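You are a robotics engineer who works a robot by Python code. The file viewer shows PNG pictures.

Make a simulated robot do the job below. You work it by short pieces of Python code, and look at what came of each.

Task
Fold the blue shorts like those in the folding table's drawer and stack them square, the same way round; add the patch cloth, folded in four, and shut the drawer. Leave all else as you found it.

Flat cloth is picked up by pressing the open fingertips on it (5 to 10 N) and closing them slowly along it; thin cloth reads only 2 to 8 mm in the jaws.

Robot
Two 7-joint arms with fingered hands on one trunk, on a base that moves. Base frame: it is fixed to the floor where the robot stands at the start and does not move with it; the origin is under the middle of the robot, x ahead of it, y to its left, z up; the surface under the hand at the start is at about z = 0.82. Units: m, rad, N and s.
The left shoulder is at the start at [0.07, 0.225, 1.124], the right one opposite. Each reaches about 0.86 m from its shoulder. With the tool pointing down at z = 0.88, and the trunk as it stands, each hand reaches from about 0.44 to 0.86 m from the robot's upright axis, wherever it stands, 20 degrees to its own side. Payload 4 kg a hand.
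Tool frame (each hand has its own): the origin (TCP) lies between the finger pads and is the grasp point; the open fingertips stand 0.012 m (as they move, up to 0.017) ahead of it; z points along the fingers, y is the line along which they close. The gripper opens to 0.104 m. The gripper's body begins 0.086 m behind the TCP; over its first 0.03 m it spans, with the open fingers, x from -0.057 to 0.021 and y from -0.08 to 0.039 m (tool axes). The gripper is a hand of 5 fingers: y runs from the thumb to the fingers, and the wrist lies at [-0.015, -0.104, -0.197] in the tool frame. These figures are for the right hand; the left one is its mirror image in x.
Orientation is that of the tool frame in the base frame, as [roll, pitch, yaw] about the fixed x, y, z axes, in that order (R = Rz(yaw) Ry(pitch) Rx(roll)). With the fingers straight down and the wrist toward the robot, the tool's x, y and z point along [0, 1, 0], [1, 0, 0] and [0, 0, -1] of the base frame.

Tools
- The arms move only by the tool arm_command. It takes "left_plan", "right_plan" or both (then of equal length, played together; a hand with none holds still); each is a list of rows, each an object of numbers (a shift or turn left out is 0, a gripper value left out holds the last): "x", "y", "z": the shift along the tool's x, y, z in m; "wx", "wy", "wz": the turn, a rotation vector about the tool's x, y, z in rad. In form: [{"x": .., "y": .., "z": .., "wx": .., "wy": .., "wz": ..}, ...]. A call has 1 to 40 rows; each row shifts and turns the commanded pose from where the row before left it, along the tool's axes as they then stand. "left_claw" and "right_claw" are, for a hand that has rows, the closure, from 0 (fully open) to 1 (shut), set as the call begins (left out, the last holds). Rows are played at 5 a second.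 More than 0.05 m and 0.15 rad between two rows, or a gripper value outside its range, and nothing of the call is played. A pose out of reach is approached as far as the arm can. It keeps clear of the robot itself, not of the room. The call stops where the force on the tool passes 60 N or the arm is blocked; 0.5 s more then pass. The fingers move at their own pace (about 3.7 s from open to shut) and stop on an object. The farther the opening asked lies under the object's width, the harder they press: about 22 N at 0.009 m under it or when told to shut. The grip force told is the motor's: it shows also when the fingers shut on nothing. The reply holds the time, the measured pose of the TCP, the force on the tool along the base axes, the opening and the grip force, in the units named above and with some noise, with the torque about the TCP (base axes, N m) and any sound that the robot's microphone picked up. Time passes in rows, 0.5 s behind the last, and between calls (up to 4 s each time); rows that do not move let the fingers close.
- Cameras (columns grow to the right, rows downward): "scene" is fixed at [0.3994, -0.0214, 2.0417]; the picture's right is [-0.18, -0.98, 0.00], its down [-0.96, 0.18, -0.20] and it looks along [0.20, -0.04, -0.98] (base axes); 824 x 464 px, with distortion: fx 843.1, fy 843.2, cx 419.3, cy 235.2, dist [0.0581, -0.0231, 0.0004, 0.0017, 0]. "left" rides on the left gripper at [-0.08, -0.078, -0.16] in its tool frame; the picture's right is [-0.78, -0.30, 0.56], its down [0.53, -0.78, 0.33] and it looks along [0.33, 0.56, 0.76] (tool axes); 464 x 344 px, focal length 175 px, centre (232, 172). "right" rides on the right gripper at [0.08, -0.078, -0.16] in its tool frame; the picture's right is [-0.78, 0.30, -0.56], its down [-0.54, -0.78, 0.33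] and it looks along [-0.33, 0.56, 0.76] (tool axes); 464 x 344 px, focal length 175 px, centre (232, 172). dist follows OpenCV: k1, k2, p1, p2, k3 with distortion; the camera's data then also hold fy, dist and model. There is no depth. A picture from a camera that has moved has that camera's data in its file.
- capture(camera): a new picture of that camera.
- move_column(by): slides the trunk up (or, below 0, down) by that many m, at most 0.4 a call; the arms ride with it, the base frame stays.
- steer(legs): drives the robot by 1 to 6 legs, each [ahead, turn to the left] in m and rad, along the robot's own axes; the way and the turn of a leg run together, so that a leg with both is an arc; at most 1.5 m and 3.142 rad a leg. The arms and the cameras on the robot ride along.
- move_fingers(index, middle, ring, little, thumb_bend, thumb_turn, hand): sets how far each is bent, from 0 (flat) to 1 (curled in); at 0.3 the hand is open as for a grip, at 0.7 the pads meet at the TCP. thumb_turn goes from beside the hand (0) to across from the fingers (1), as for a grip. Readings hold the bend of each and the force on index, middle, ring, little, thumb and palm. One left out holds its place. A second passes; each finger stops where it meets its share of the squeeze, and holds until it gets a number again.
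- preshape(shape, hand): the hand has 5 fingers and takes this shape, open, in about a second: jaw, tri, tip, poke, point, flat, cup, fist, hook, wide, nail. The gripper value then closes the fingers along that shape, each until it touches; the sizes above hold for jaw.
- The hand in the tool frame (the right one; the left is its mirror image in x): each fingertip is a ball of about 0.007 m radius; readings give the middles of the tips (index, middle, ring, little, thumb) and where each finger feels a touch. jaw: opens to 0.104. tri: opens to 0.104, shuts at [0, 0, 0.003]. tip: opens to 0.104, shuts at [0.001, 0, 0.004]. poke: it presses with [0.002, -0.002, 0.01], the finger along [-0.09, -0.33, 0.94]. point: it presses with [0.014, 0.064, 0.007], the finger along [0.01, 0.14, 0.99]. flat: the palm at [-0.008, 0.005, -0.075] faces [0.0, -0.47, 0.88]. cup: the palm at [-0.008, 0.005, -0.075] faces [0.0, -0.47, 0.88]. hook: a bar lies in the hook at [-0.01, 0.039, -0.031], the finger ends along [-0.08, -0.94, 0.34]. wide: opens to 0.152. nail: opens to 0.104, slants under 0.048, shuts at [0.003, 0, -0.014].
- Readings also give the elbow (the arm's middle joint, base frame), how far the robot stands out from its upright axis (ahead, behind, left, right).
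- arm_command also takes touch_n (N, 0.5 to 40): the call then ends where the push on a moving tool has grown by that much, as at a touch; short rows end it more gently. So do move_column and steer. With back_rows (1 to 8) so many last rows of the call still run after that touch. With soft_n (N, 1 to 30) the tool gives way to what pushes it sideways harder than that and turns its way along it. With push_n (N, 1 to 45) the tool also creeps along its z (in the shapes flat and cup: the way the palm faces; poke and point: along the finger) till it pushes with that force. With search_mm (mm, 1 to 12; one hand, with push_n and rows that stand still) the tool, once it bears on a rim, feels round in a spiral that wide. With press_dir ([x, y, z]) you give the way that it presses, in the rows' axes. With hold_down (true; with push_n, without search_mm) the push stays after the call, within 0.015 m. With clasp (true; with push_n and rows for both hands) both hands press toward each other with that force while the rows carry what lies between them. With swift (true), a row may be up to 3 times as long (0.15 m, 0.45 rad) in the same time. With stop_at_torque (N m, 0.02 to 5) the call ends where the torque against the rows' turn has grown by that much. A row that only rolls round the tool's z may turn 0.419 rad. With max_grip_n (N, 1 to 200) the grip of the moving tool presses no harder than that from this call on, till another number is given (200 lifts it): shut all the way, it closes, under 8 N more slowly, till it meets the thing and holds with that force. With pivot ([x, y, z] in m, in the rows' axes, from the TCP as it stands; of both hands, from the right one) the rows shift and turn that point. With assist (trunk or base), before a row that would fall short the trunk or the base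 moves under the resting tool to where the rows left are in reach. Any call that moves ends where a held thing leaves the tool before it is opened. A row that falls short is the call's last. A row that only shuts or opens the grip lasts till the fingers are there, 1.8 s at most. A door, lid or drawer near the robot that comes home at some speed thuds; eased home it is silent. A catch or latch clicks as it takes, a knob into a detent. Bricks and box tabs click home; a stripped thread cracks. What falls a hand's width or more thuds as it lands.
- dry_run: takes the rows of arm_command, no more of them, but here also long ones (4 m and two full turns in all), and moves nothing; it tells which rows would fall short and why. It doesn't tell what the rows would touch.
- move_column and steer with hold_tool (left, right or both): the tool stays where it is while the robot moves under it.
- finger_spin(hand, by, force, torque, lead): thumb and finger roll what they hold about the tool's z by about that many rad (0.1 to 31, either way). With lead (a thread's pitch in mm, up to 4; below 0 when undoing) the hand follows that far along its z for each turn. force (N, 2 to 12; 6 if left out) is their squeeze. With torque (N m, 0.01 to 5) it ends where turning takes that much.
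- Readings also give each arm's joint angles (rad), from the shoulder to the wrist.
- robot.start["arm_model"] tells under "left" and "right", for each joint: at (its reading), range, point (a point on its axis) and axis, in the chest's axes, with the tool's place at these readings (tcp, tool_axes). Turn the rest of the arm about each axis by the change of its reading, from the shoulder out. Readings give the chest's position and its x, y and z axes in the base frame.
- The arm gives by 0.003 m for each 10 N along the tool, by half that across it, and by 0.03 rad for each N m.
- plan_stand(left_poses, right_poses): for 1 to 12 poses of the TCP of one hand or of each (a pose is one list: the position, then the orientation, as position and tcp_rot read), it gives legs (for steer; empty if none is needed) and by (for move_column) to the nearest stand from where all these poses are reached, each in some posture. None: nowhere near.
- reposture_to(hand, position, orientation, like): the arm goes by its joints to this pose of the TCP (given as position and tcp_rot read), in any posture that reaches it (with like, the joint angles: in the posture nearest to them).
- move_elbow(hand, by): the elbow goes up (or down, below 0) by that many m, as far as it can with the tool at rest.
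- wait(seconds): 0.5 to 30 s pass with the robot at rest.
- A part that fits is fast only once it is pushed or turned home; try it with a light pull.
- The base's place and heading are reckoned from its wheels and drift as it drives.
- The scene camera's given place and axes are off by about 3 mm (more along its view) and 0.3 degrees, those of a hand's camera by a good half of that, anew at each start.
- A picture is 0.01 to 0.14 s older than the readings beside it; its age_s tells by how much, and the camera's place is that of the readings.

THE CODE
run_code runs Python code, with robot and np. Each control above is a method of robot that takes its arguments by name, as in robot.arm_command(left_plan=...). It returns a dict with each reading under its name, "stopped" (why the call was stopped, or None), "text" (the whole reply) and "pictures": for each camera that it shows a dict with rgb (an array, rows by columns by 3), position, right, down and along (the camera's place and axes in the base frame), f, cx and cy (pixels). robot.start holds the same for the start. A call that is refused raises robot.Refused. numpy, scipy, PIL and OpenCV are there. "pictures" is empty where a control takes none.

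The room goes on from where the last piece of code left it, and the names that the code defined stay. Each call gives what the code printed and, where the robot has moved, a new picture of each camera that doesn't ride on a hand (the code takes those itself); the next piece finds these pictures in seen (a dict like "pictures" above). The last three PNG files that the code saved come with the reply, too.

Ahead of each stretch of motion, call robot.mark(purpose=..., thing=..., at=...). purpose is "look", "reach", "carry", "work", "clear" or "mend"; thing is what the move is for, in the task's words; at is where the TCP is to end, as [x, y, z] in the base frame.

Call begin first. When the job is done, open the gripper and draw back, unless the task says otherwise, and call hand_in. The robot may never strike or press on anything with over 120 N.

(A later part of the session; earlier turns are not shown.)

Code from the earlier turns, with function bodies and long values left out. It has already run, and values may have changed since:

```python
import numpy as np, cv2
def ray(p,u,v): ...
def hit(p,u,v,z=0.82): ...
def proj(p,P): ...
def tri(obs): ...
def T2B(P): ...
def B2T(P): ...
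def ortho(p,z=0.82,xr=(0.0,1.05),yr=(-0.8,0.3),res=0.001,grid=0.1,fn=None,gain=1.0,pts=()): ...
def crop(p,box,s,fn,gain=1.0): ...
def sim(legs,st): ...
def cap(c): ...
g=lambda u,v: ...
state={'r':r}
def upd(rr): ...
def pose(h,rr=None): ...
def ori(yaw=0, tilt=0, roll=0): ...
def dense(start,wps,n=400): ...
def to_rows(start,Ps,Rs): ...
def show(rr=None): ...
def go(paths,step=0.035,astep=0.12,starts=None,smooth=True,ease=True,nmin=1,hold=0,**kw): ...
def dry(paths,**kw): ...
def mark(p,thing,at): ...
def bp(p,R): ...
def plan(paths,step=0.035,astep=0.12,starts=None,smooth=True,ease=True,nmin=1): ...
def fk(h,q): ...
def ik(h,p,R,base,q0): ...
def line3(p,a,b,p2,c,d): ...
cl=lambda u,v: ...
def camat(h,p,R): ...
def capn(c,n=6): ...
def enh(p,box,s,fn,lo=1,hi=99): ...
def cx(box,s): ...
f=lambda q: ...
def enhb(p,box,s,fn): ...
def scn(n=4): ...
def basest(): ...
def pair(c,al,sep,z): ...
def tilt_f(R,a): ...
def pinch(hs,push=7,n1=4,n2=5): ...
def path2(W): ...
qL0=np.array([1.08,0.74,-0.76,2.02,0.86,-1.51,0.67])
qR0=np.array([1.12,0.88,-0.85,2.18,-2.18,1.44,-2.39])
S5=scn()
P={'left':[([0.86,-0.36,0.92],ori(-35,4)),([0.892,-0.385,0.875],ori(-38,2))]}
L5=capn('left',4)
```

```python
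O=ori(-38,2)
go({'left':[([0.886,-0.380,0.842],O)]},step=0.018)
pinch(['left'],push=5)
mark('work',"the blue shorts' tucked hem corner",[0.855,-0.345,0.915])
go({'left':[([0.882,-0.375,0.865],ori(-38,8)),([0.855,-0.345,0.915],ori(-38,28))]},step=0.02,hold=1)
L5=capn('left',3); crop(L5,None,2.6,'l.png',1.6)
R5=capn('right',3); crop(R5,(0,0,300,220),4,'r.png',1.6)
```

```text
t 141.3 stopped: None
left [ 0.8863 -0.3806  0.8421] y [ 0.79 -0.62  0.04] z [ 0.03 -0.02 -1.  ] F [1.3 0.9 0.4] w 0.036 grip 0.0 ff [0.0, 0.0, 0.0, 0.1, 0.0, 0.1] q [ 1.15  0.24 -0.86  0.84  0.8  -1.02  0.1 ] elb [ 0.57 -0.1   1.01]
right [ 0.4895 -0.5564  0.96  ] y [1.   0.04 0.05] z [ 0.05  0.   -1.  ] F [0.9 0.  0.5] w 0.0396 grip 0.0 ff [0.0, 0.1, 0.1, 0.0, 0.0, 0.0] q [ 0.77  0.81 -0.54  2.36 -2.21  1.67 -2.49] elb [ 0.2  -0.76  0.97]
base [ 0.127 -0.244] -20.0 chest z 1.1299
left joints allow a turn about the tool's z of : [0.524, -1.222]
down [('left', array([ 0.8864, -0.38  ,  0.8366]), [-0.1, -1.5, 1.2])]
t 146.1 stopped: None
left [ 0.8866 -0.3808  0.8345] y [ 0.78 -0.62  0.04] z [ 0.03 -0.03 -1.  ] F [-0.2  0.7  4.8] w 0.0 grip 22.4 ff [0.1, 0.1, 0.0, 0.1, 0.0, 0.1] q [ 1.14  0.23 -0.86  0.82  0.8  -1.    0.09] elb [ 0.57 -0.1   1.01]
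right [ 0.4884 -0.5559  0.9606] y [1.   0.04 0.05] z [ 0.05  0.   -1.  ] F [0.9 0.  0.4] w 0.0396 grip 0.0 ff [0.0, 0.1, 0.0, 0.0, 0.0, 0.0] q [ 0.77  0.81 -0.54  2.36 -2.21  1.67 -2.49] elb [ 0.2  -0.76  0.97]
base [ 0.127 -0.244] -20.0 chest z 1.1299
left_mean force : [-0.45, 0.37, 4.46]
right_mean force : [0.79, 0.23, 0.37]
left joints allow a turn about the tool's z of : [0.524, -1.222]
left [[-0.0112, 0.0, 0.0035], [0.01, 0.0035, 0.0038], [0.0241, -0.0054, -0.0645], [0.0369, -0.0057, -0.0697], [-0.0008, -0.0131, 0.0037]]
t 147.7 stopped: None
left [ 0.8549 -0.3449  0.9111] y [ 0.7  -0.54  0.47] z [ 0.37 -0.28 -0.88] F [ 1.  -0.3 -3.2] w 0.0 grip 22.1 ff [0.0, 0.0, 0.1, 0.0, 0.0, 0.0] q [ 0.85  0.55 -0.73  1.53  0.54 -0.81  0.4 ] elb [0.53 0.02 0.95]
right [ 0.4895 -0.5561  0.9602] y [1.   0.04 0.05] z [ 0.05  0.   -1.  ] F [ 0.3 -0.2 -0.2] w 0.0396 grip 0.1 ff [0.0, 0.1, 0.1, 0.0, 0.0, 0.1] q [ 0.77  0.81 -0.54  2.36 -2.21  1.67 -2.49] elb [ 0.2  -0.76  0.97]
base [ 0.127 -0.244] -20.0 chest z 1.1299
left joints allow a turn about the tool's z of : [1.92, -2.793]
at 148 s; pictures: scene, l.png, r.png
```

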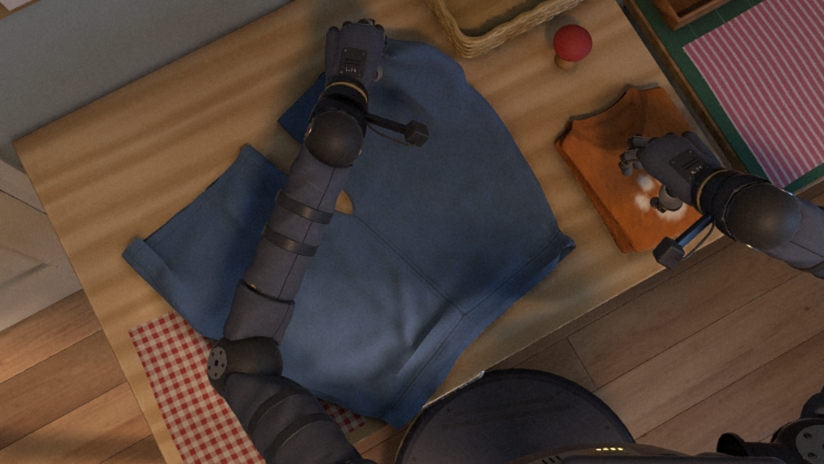

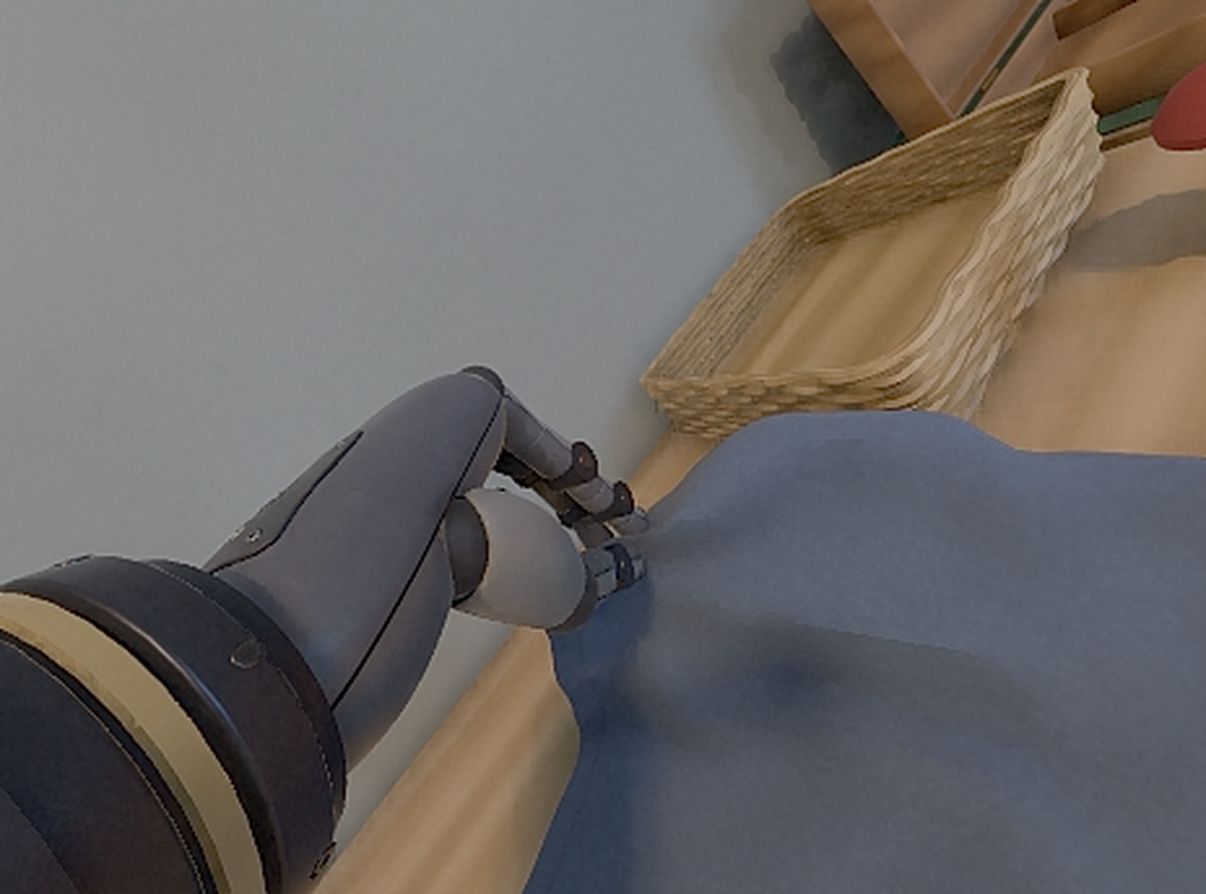

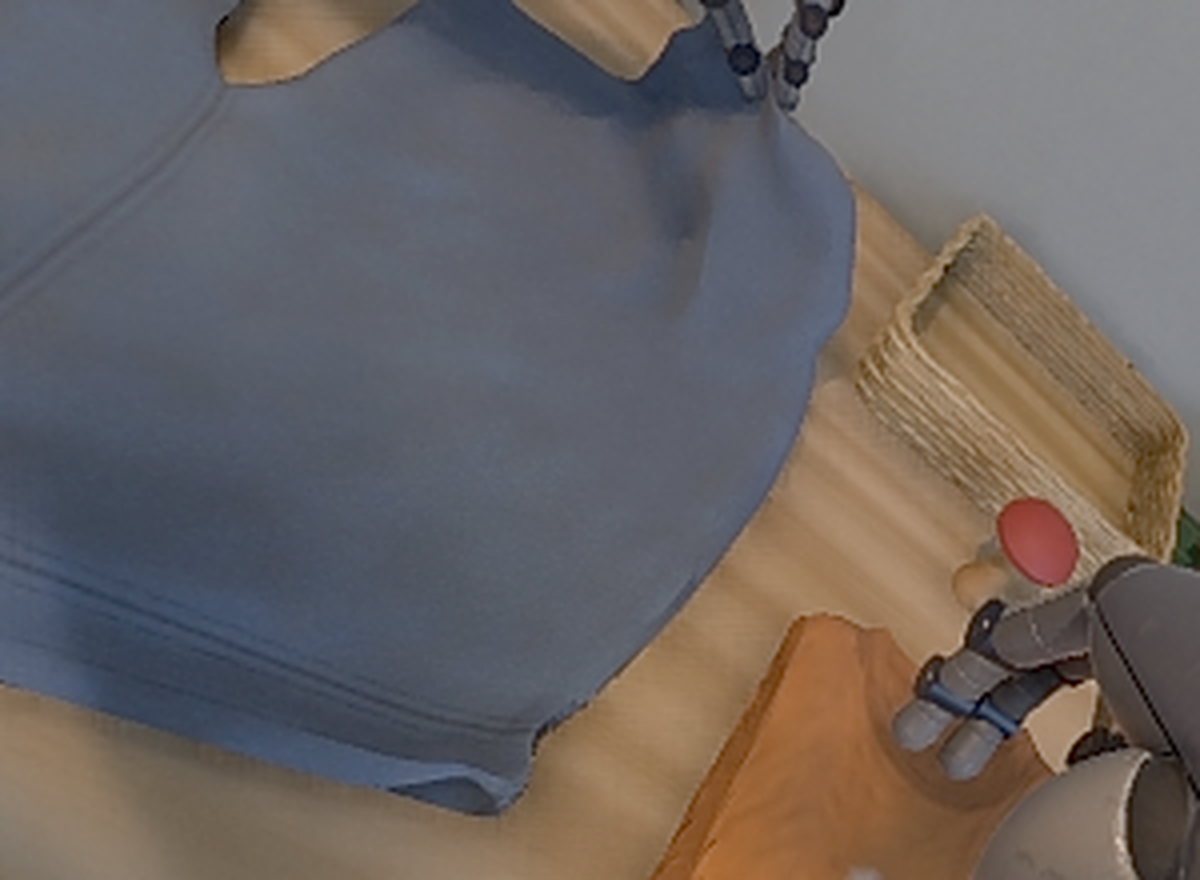

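```python
go({'left':[([0.825,-0.325,0.955],ori(-38,42)),([0.79,-0.30,0.925],ori(-38,42)),([0.775,-0.288,0.885],ori(-38,35))]},step=0.025,hold=1)
L5=capn('left',3); crop(L5,None,2.6,'l.png',1.6)
R5=capn('right',3); crop(R5,(0,0,300,220),4,'r.png',1.6)
S5=scn(); crop(S5,(250,0,520,200),4.5,'s.png',1.9)
```

```text
t 150.0 stopped: None
left [ 0.7749 -0.288   0.885 ] y [ 0.65 -0.5   0.57] z [ 0.45 -0.35 -0.82] F [-1.2  0.7 -1.4] w 0.0 grip 22.4 ff [0.1, 0.0, 0.1, 0.1, 0.0, 0.0] q [ 0.48  0.74 -0.59  1.92  0.33 -0.7   0.58] elb [0.46 0.1  0.91]
right [ 0.4894 -0.5562  0.9601] y [1.   0.04 0.05] z [ 0.05  0.   -1.  ] F [0.3 0.1 0.6] w 0.0396 grip 0.1 ff [0.0, 0.0, 0.0, 0.1, 0.1, 0.0] q [ 0.77  0.81 -0.54  2.36 -2.21  1.67 -2.49] elb [ 0.2  -0.76  0.97]
base [ 0.127 -0.244] -20.0 chest z 1.1291
left joints allow a turn about the tool's z of : [0.524, -1.92]
at 150 s; pictures: scene, l.png, r.png, s.png
```

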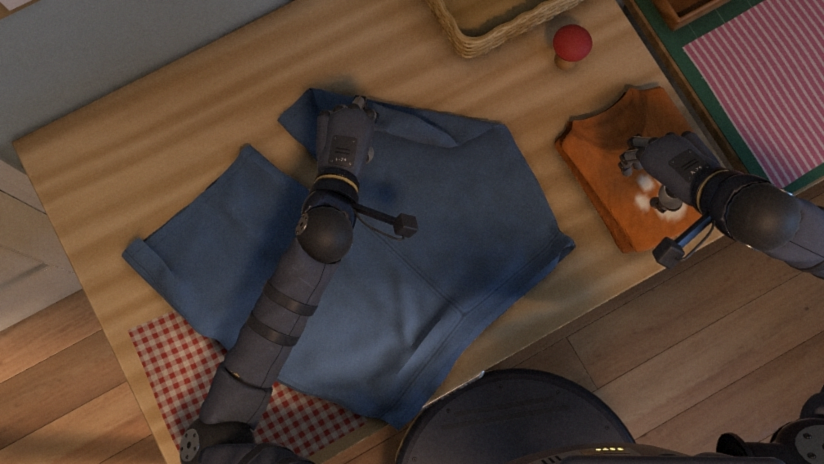

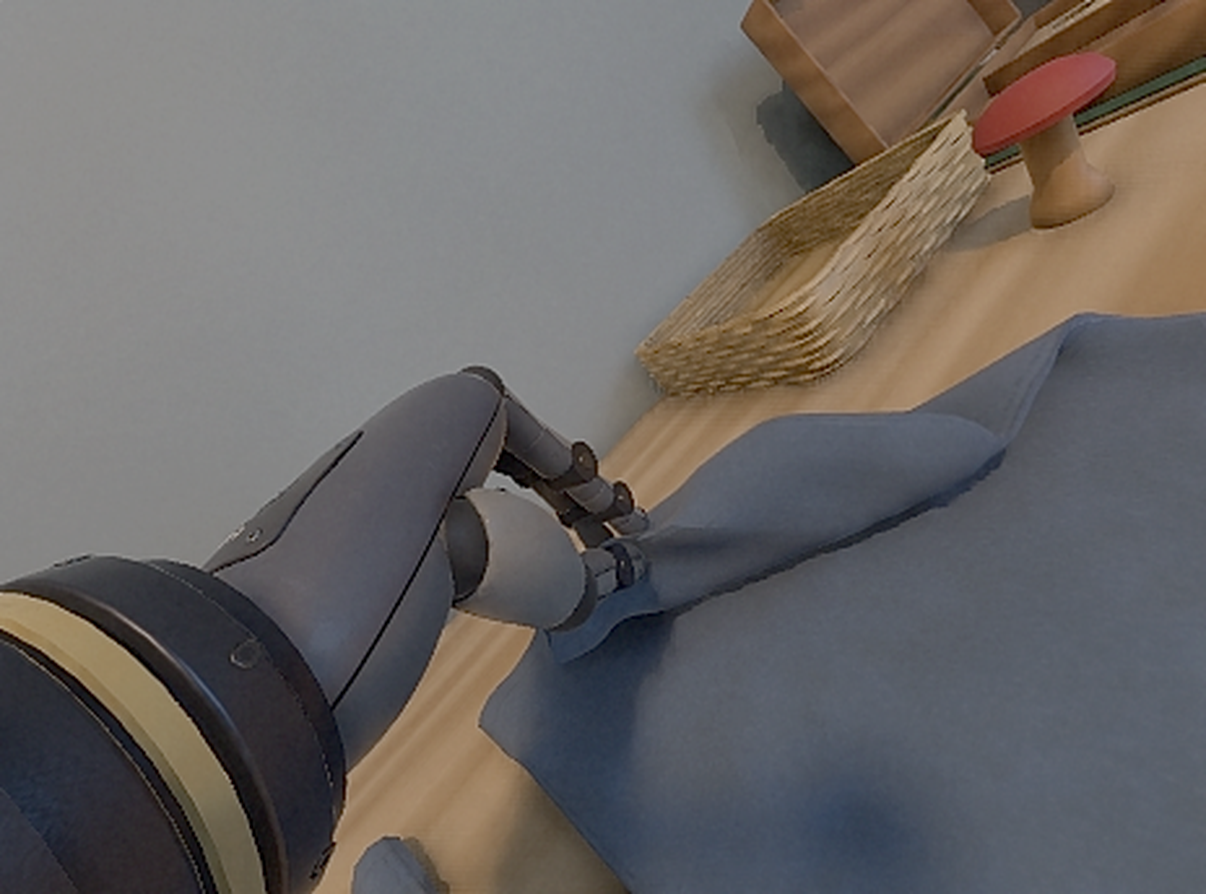

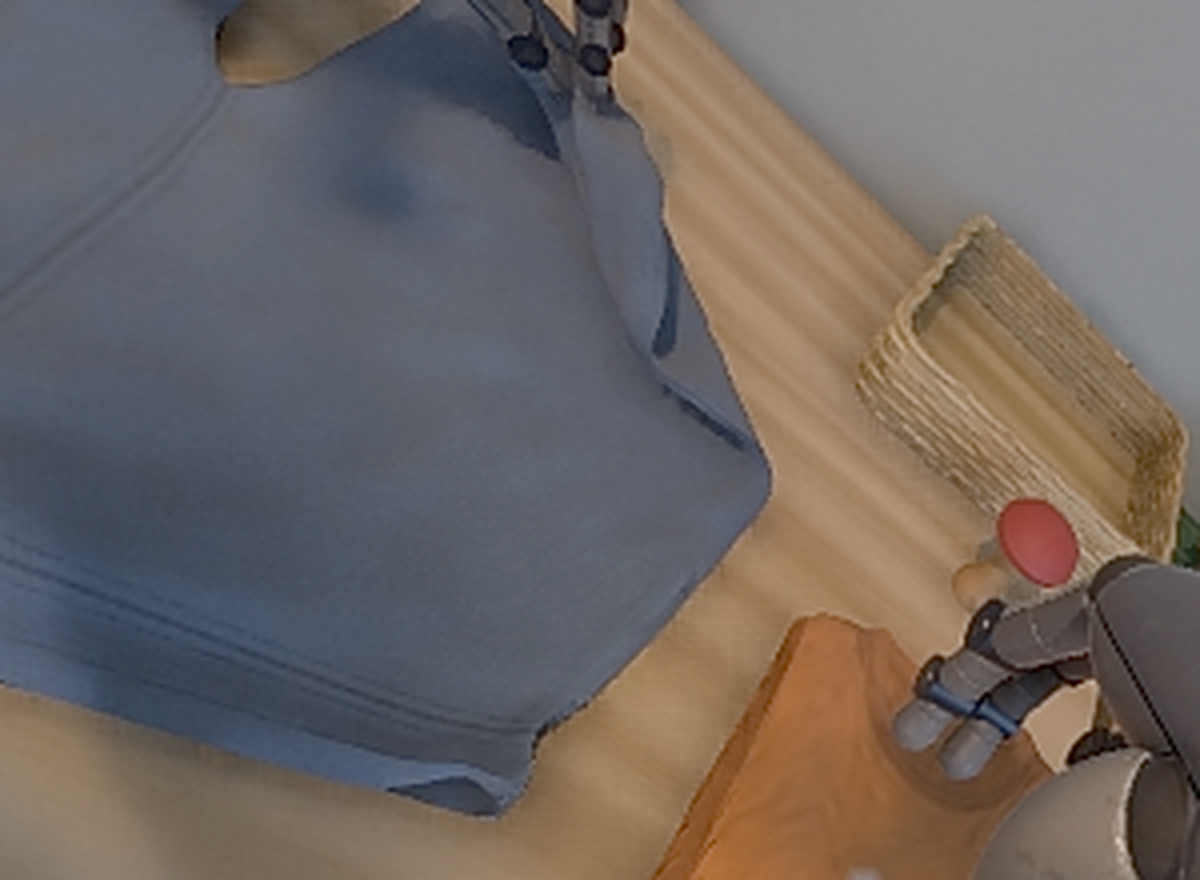

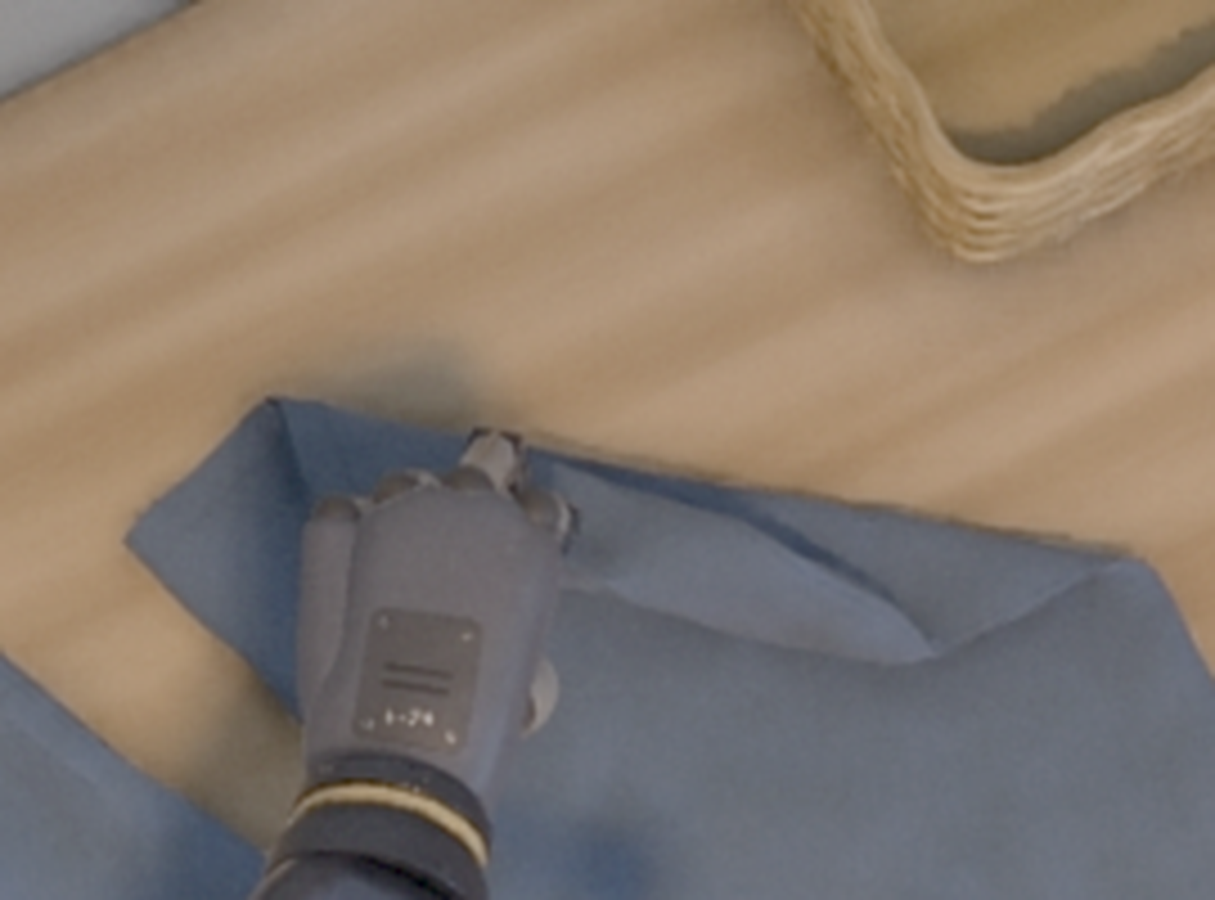

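```python
S5=scn(12); R5=capn('right',10); L5=capn('left',8)
enh(S5,(295,78,515,165),6,'s.png',0.2,75); enh(R5,(115,0,205,130),8,'r.png',0.2,85); enh(L5,(200,110,430,265),5.5,'l.png',0.2,90)
```

```text
at 150 s; pictures: s.png, r.png, l.png
```

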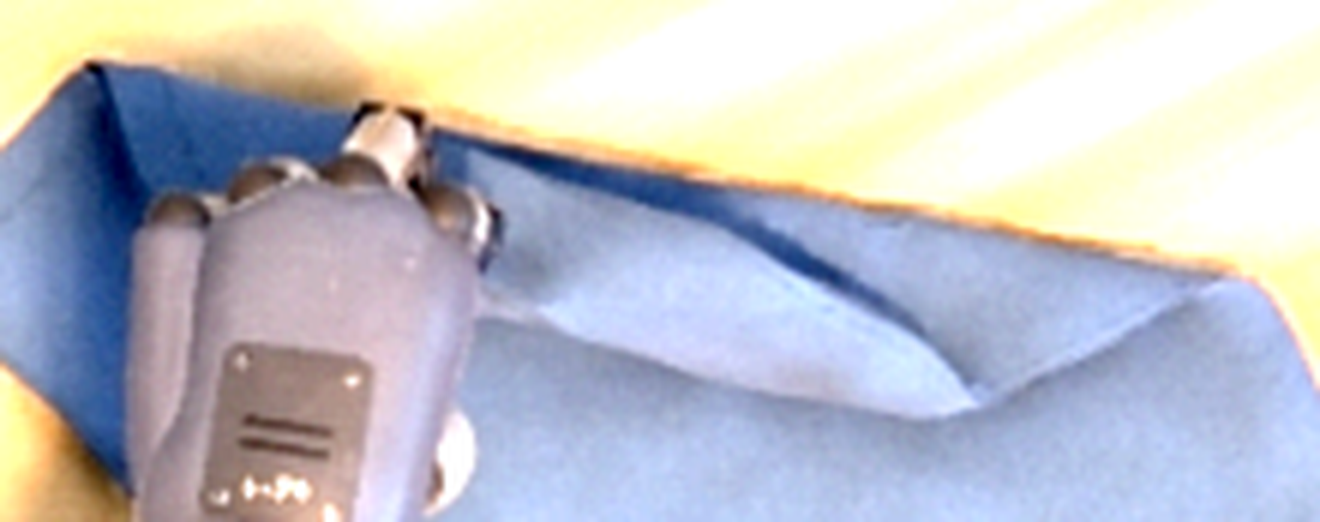

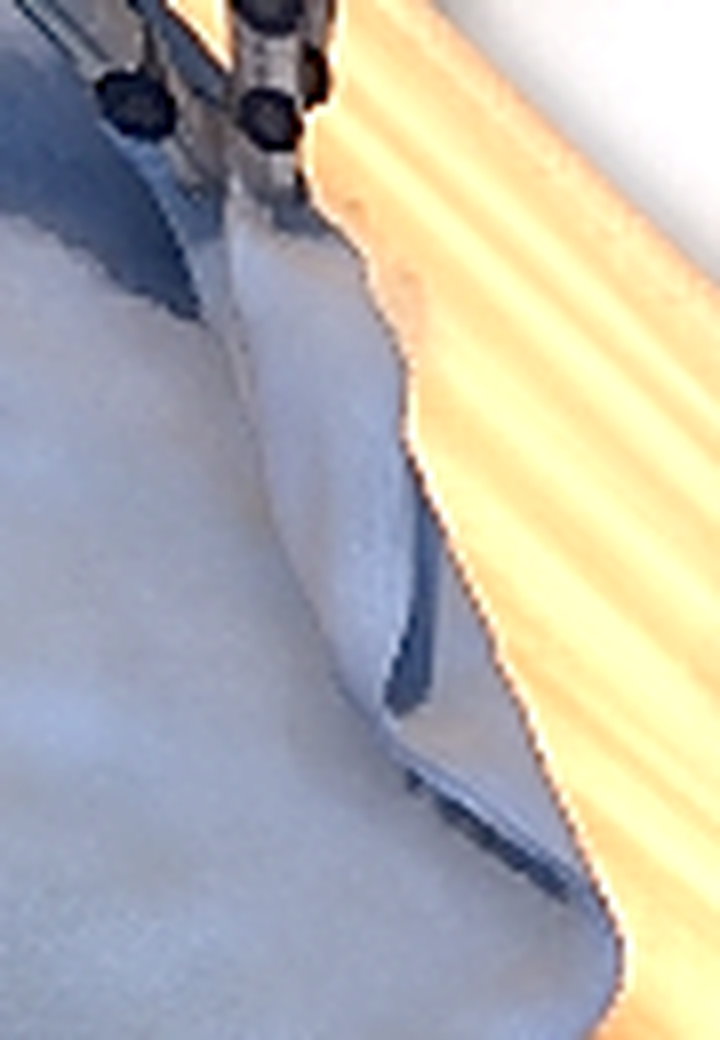

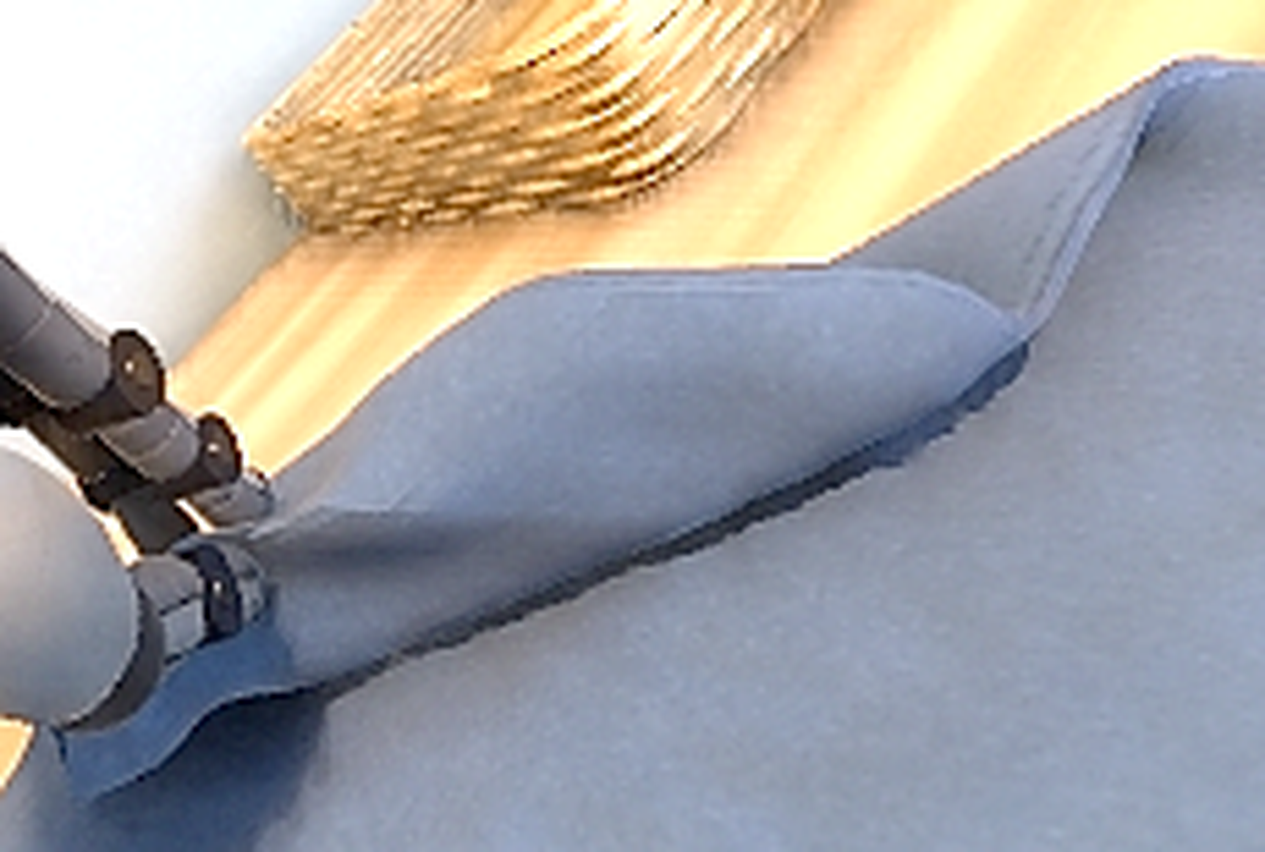

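```python
mark('mend',"the blue shorts' tucked hem corner",[0.89,-0.384,0.846])
go({'left':[([0.81,-0.317,0.925],ori(-38,35)),([0.865,-0.362,0.895],ori(-38,25)),([0.89,-0.384,0.852],ori(-38,15))]},step=0.025)
upd(robot.arm_command(left_plan=[dict(x=0)]*2,left_claw=0.66))
go({'left':[([0.888,-0.378,0.875],ori(-30,10)),([0.88,-0.33,0.90],ori(0,8))]},step=0.025)
L5=capn('left',6); enh(L5,(170,60,400,290),4.5,'l.png',0.2,90)
ortho(L5,z=0.83,xr=(0.72,1.0),yr=(-0.52,-0.24),res=0.0003,fn='c.png',gain=1.6,grid=0.02)
R5=capn('right',6); enh(R5,(110,0,250,140),7,'r.png',0.2,90)
```

```text
t 152.5 stopped: None
left [ 0.8894 -0.3839  0.8524] y [ 0.76 -0.6   0.26] z [ 0.2  -0.16 -0.97] F [-0.   2.4 -2.4] w 0.0 grip 22.1 ff [0.0, 0.0, 0.0, 0.1, 0.0, 0.1] q [ 1.02  0.34 -0.82  1.08  0.68 -0.85  0.21] elb [ 0.56 -0.06  0.98]
right [ 0.4894 -0.5562  0.9601] y [1.   0.04 0.05] z [ 0.05  0.   -1.  ] F [0.5 0.2 0.5] w 0.0396 grip 0.1 ff [0.1, 0.0, 0.0, 0.1, 0.0, 0.1] q [ 0.77  0.81 -0.54  2.36 -2.21  1.67 -2.49] elb [ 0.2  -0.76  0.97]
base [ 0.127 -0.244] -20.0 chest z 1.1291
left joints allow a turn about the tool's z of : [0.873, -1.571]
t 155.5 stopped: None
left [ 0.8803 -0.3305  0.8996] y [0.99 0.   0.14] z [ 0.14 -0.   -0.99] F [-0.1 -0.9 -1.5] w 0.0372 grip 0.0 ff [0.0, 0.0, 0.0, 0.1, 0.0, 0.1] q [ 1.09  0.3  -0.83  1.21  0.27 -1.41  0.92] elb [ 0.57 -0.08  1.  ]
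right [ 0.4895 -0.5564  0.96  ] y [1.   0.04 0.05] z [ 0.05  0.   -1.  ] F [0.3 0.4 0.4] w 0.0396 grip 0.0 ff [0.1, 0.1, 0.0, 0.0, 0.0, 0.0] q [ 0.77  0.81 -0.54  2.36 -2.21  1.67 -2.49] elb [ 0.2  -0.76  0.97]
base [ 0.127 -0.244] -20.0 chest z 1.1296
left joints allow a turn about the tool's z of : [1.571, -1.047]
at 155 s; pictures: scene, l.png, c.png, r.png
```

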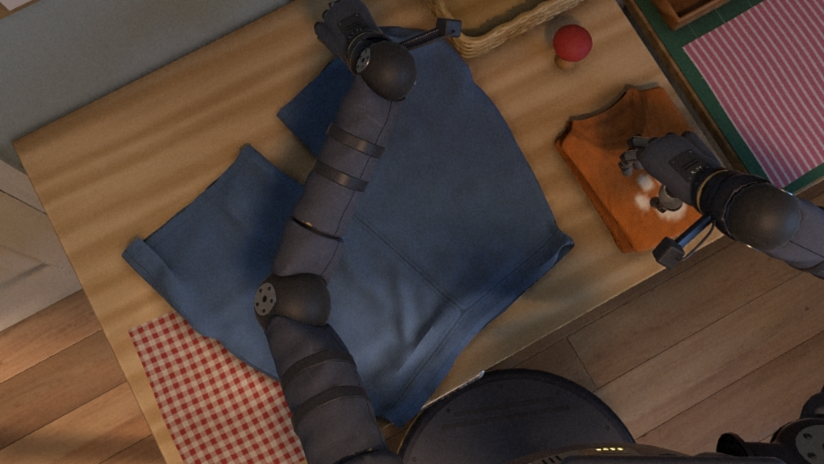

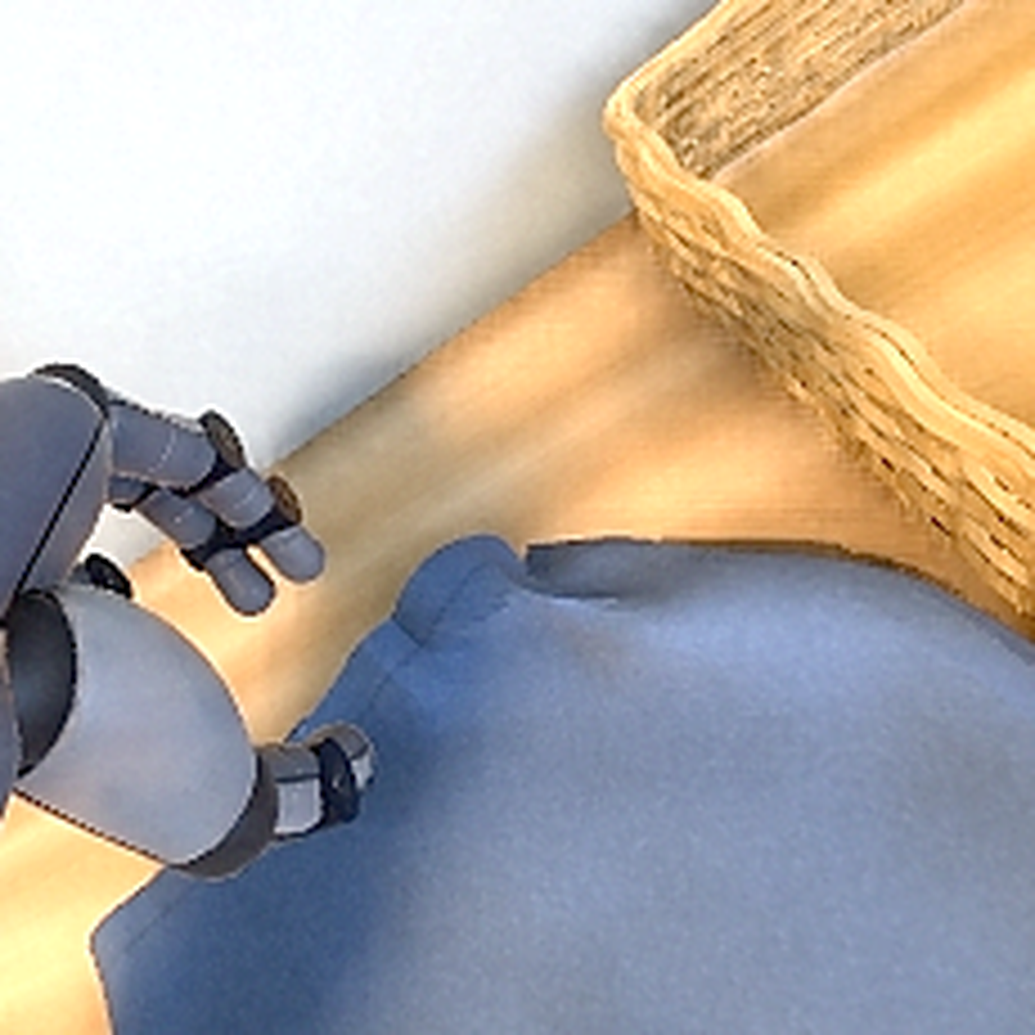

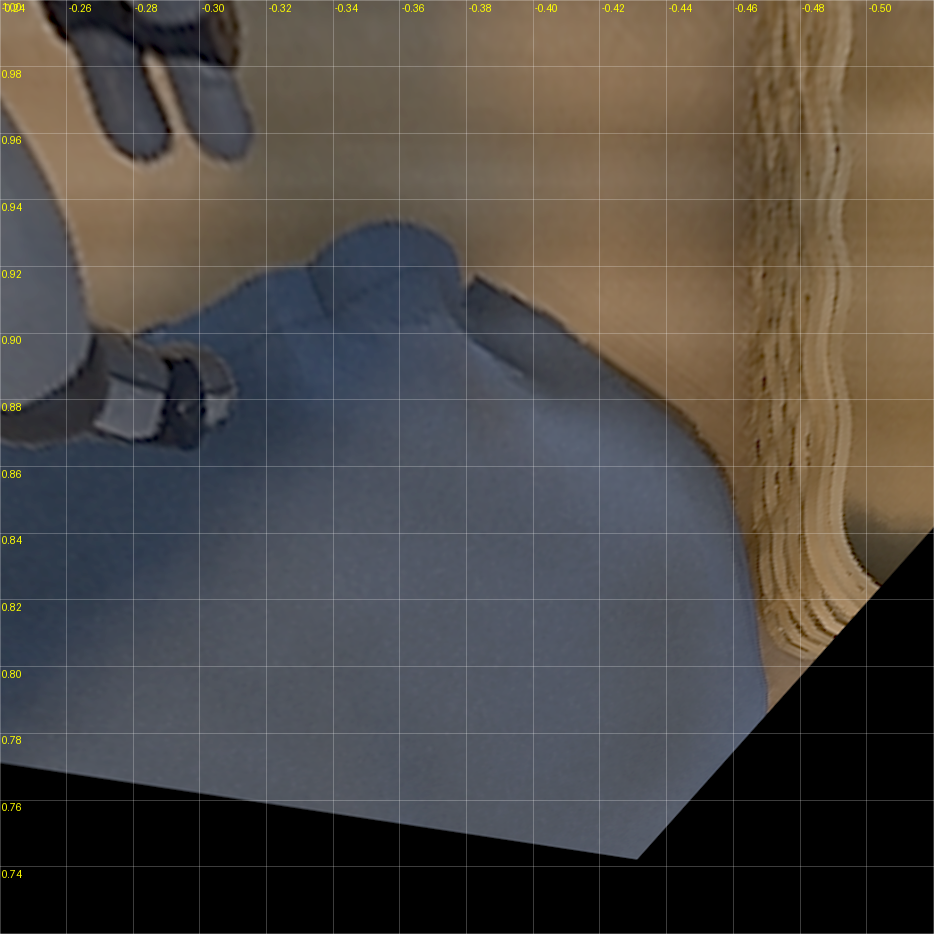

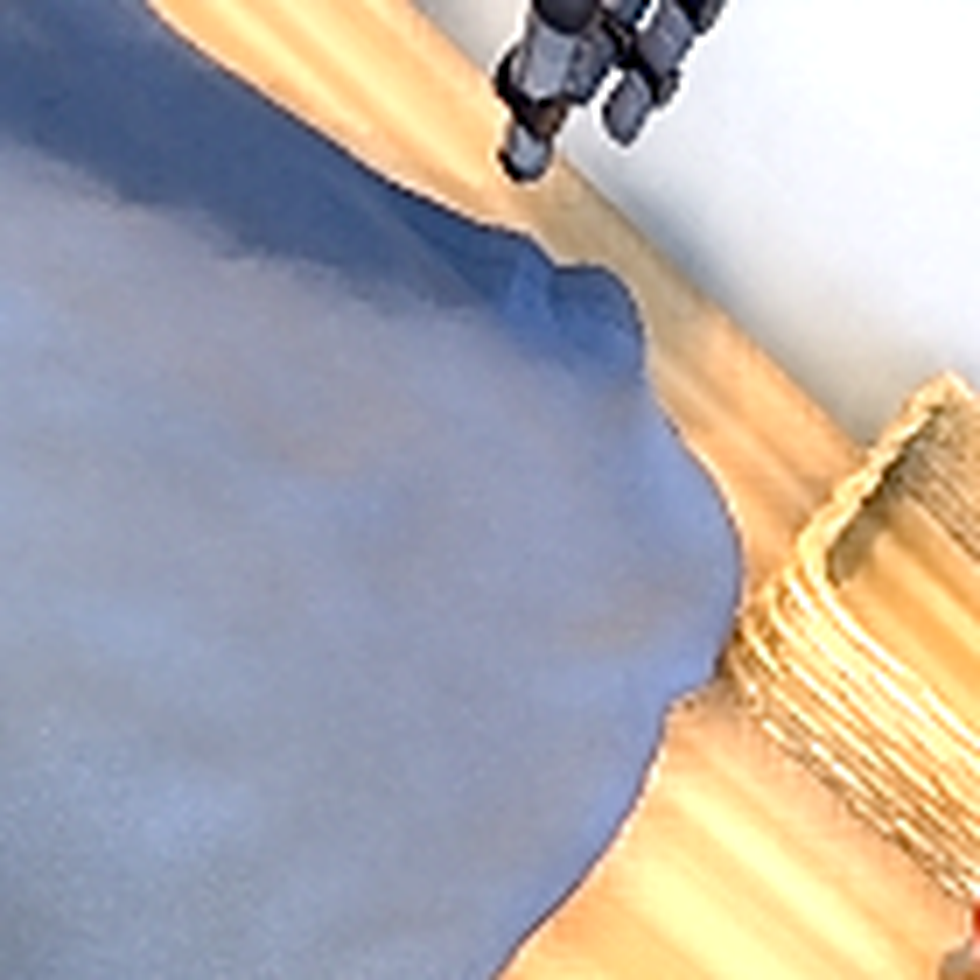

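```python
A=cx((170,60),4.5); B=cx((110,0),7)
for n,a,b in [('valley',(392,618),(555,266)),('loop top',(480,535),(612,272)),('loop top2',(500,538),(635,295)),('bump',(365,638),(525,235)),('kink',(530,548),(700,455)),('kink2',(530,548),(660,405))]:
    X,res=tri([(L5,*A(*a)),(R5,*B(*b))]); print(n,B2T(X).round(4),res)
print(B2T(L5['position']),B2T(R5['position']))
S5=scn(10); enh(S5,(270,0,480,110),6,'s.png',0.2,85)
```

```text
valley [ 0.9122 -0.3354  0.8417] [0.0007 0.0007]
loop top [ 0.9078 -0.3658  0.859 ] [0.0106 0.0106]
loop top2 [ 0.9031 -0.3739  0.8609] [0.0072 0.0072]
bump [ 0.9101 -0.3236  0.8432] [0.002 0.002]
kink [ 0.9231 -0.3964  0.82  ] [0.0148 0.0148]
kink2 [ 0.9193 -0.3857  0.8256] [0.0034 0.0034]
[ 0.78103512 -0.410495    1.0478    ] [ 0.40056074 -0.47987673  1.1158    ]
at 155 s; pictures: s.png
```

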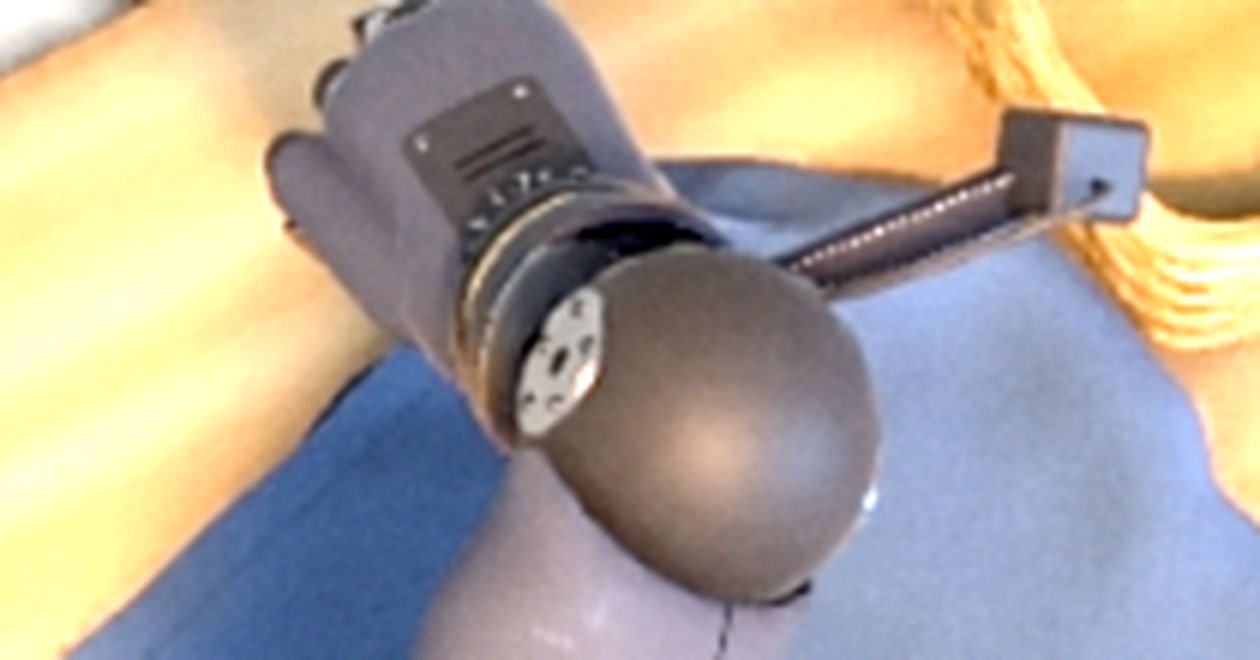

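```python
mark('mend',"the blue shorts' tucked hem corner",[0.903,-0.357,0.843])
O=ori(-10,2)
go({'left':[([0.902,-0.355,0.875],O),([0.903,-0.357,0.843],O)]},step=0.02)
L5=capn('left',3); enh(L5,(170,100,350,280),5,'l0.png',0.2,90)
upd(robot.arm_command(left_plan=[dict(x=0)]*4,left_claw=1.0)); print(state['r']['left_fingertips'])
go({'left':[([0.895,-0.352,0.875],ori(-10,8)),([0.865,-0.335,0.935],ori(-5,15))]},step=0.02,hold=1)
L5=capn('left',4); enh(L5,(150,60,400,310),4.2,'l.png',0.2,90)
R5=capn('right',4); enh(R5,(100,0,250,150),7,'r.png',0.2,90)
```

```text
t 156.9 stopped: None
left [ 0.9029 -0.3566  0.8429] y [ 0.99 -0.17  0.03] z [ 0.03 -0.   -1.  ] F [ 2.1  2.1 -1.3] w 0.0372 grip 0.1 ff [0.0, 0.1, 0.1, 0.0, 0.0, 0.0] q [ 1.14  0.18 -0.82  0.85  0.4  -1.17  0.66] elb [ 0.57 -0.12  1.  ]
right [ 0.4895 -0.5563  0.9601] y [1.   0.04 0.05] z [ 0.05  0.   -1.  ] F [0.4 0.6 0.5] w 0.0396 grip 0.1 ff [0.0, 0.0, 0.0, 0.0, 0.0, 0.0] q [ 0.77  0.81 -0.54  2.36 -2.21  1.67 -2.49] elb [ 0.2  -0.76  0.97]
base [ 0.127 -0.244] -20.0 chest z 1.1296
left joints allow a turn about the tool's z of : [0.873, -0.698]
[[-0.0103, 0.0042, 0.0046], [0.0066, 0.004, 0.0043], [0.025, -0.007, -0.0638], [0.0368, -0.0056, -0.0699], [-0.0015, -0.007, 0.0037]]
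t 162.0 stopped: None
left [ 0.865  -0.335   0.9351] y [ 0.96 -0.08  0.26] z [ 0.26 -0.03 -0.97] F [ 0.3 -0.9 -4.4] w 0.0 grip 22.2 ff [0.0, 0.1, 0.0, 0.0, 0.0, 0.0] q [ 1.06  0.36 -0.83  1.41  0.23 -1.41  0.91] elb [ 0.57 -0.06  0.99]
right [ 0.4895 -0.5563  0.96  ] y [1.   0.04 0.05] z [ 0.05  0.   -1.  ] F [0.4 0.5 0.7] w 0.0396 grip 0.0 ff [0.0, 0.0, 0.0, 0.1, 0.1, 0.0] q [ 0.77  0.81 -0.54  2.36 -2.21  1.67 -2.49] elb [ 0.2  -0.76  0.97]
base [ 0.127 -0.244] -20.0 chest z 1.1304
left joints allow a turn about the tool's z of : [1.92, -1.396]
at 162 s; pictures: scene, l0.png, l.png, r.png
```

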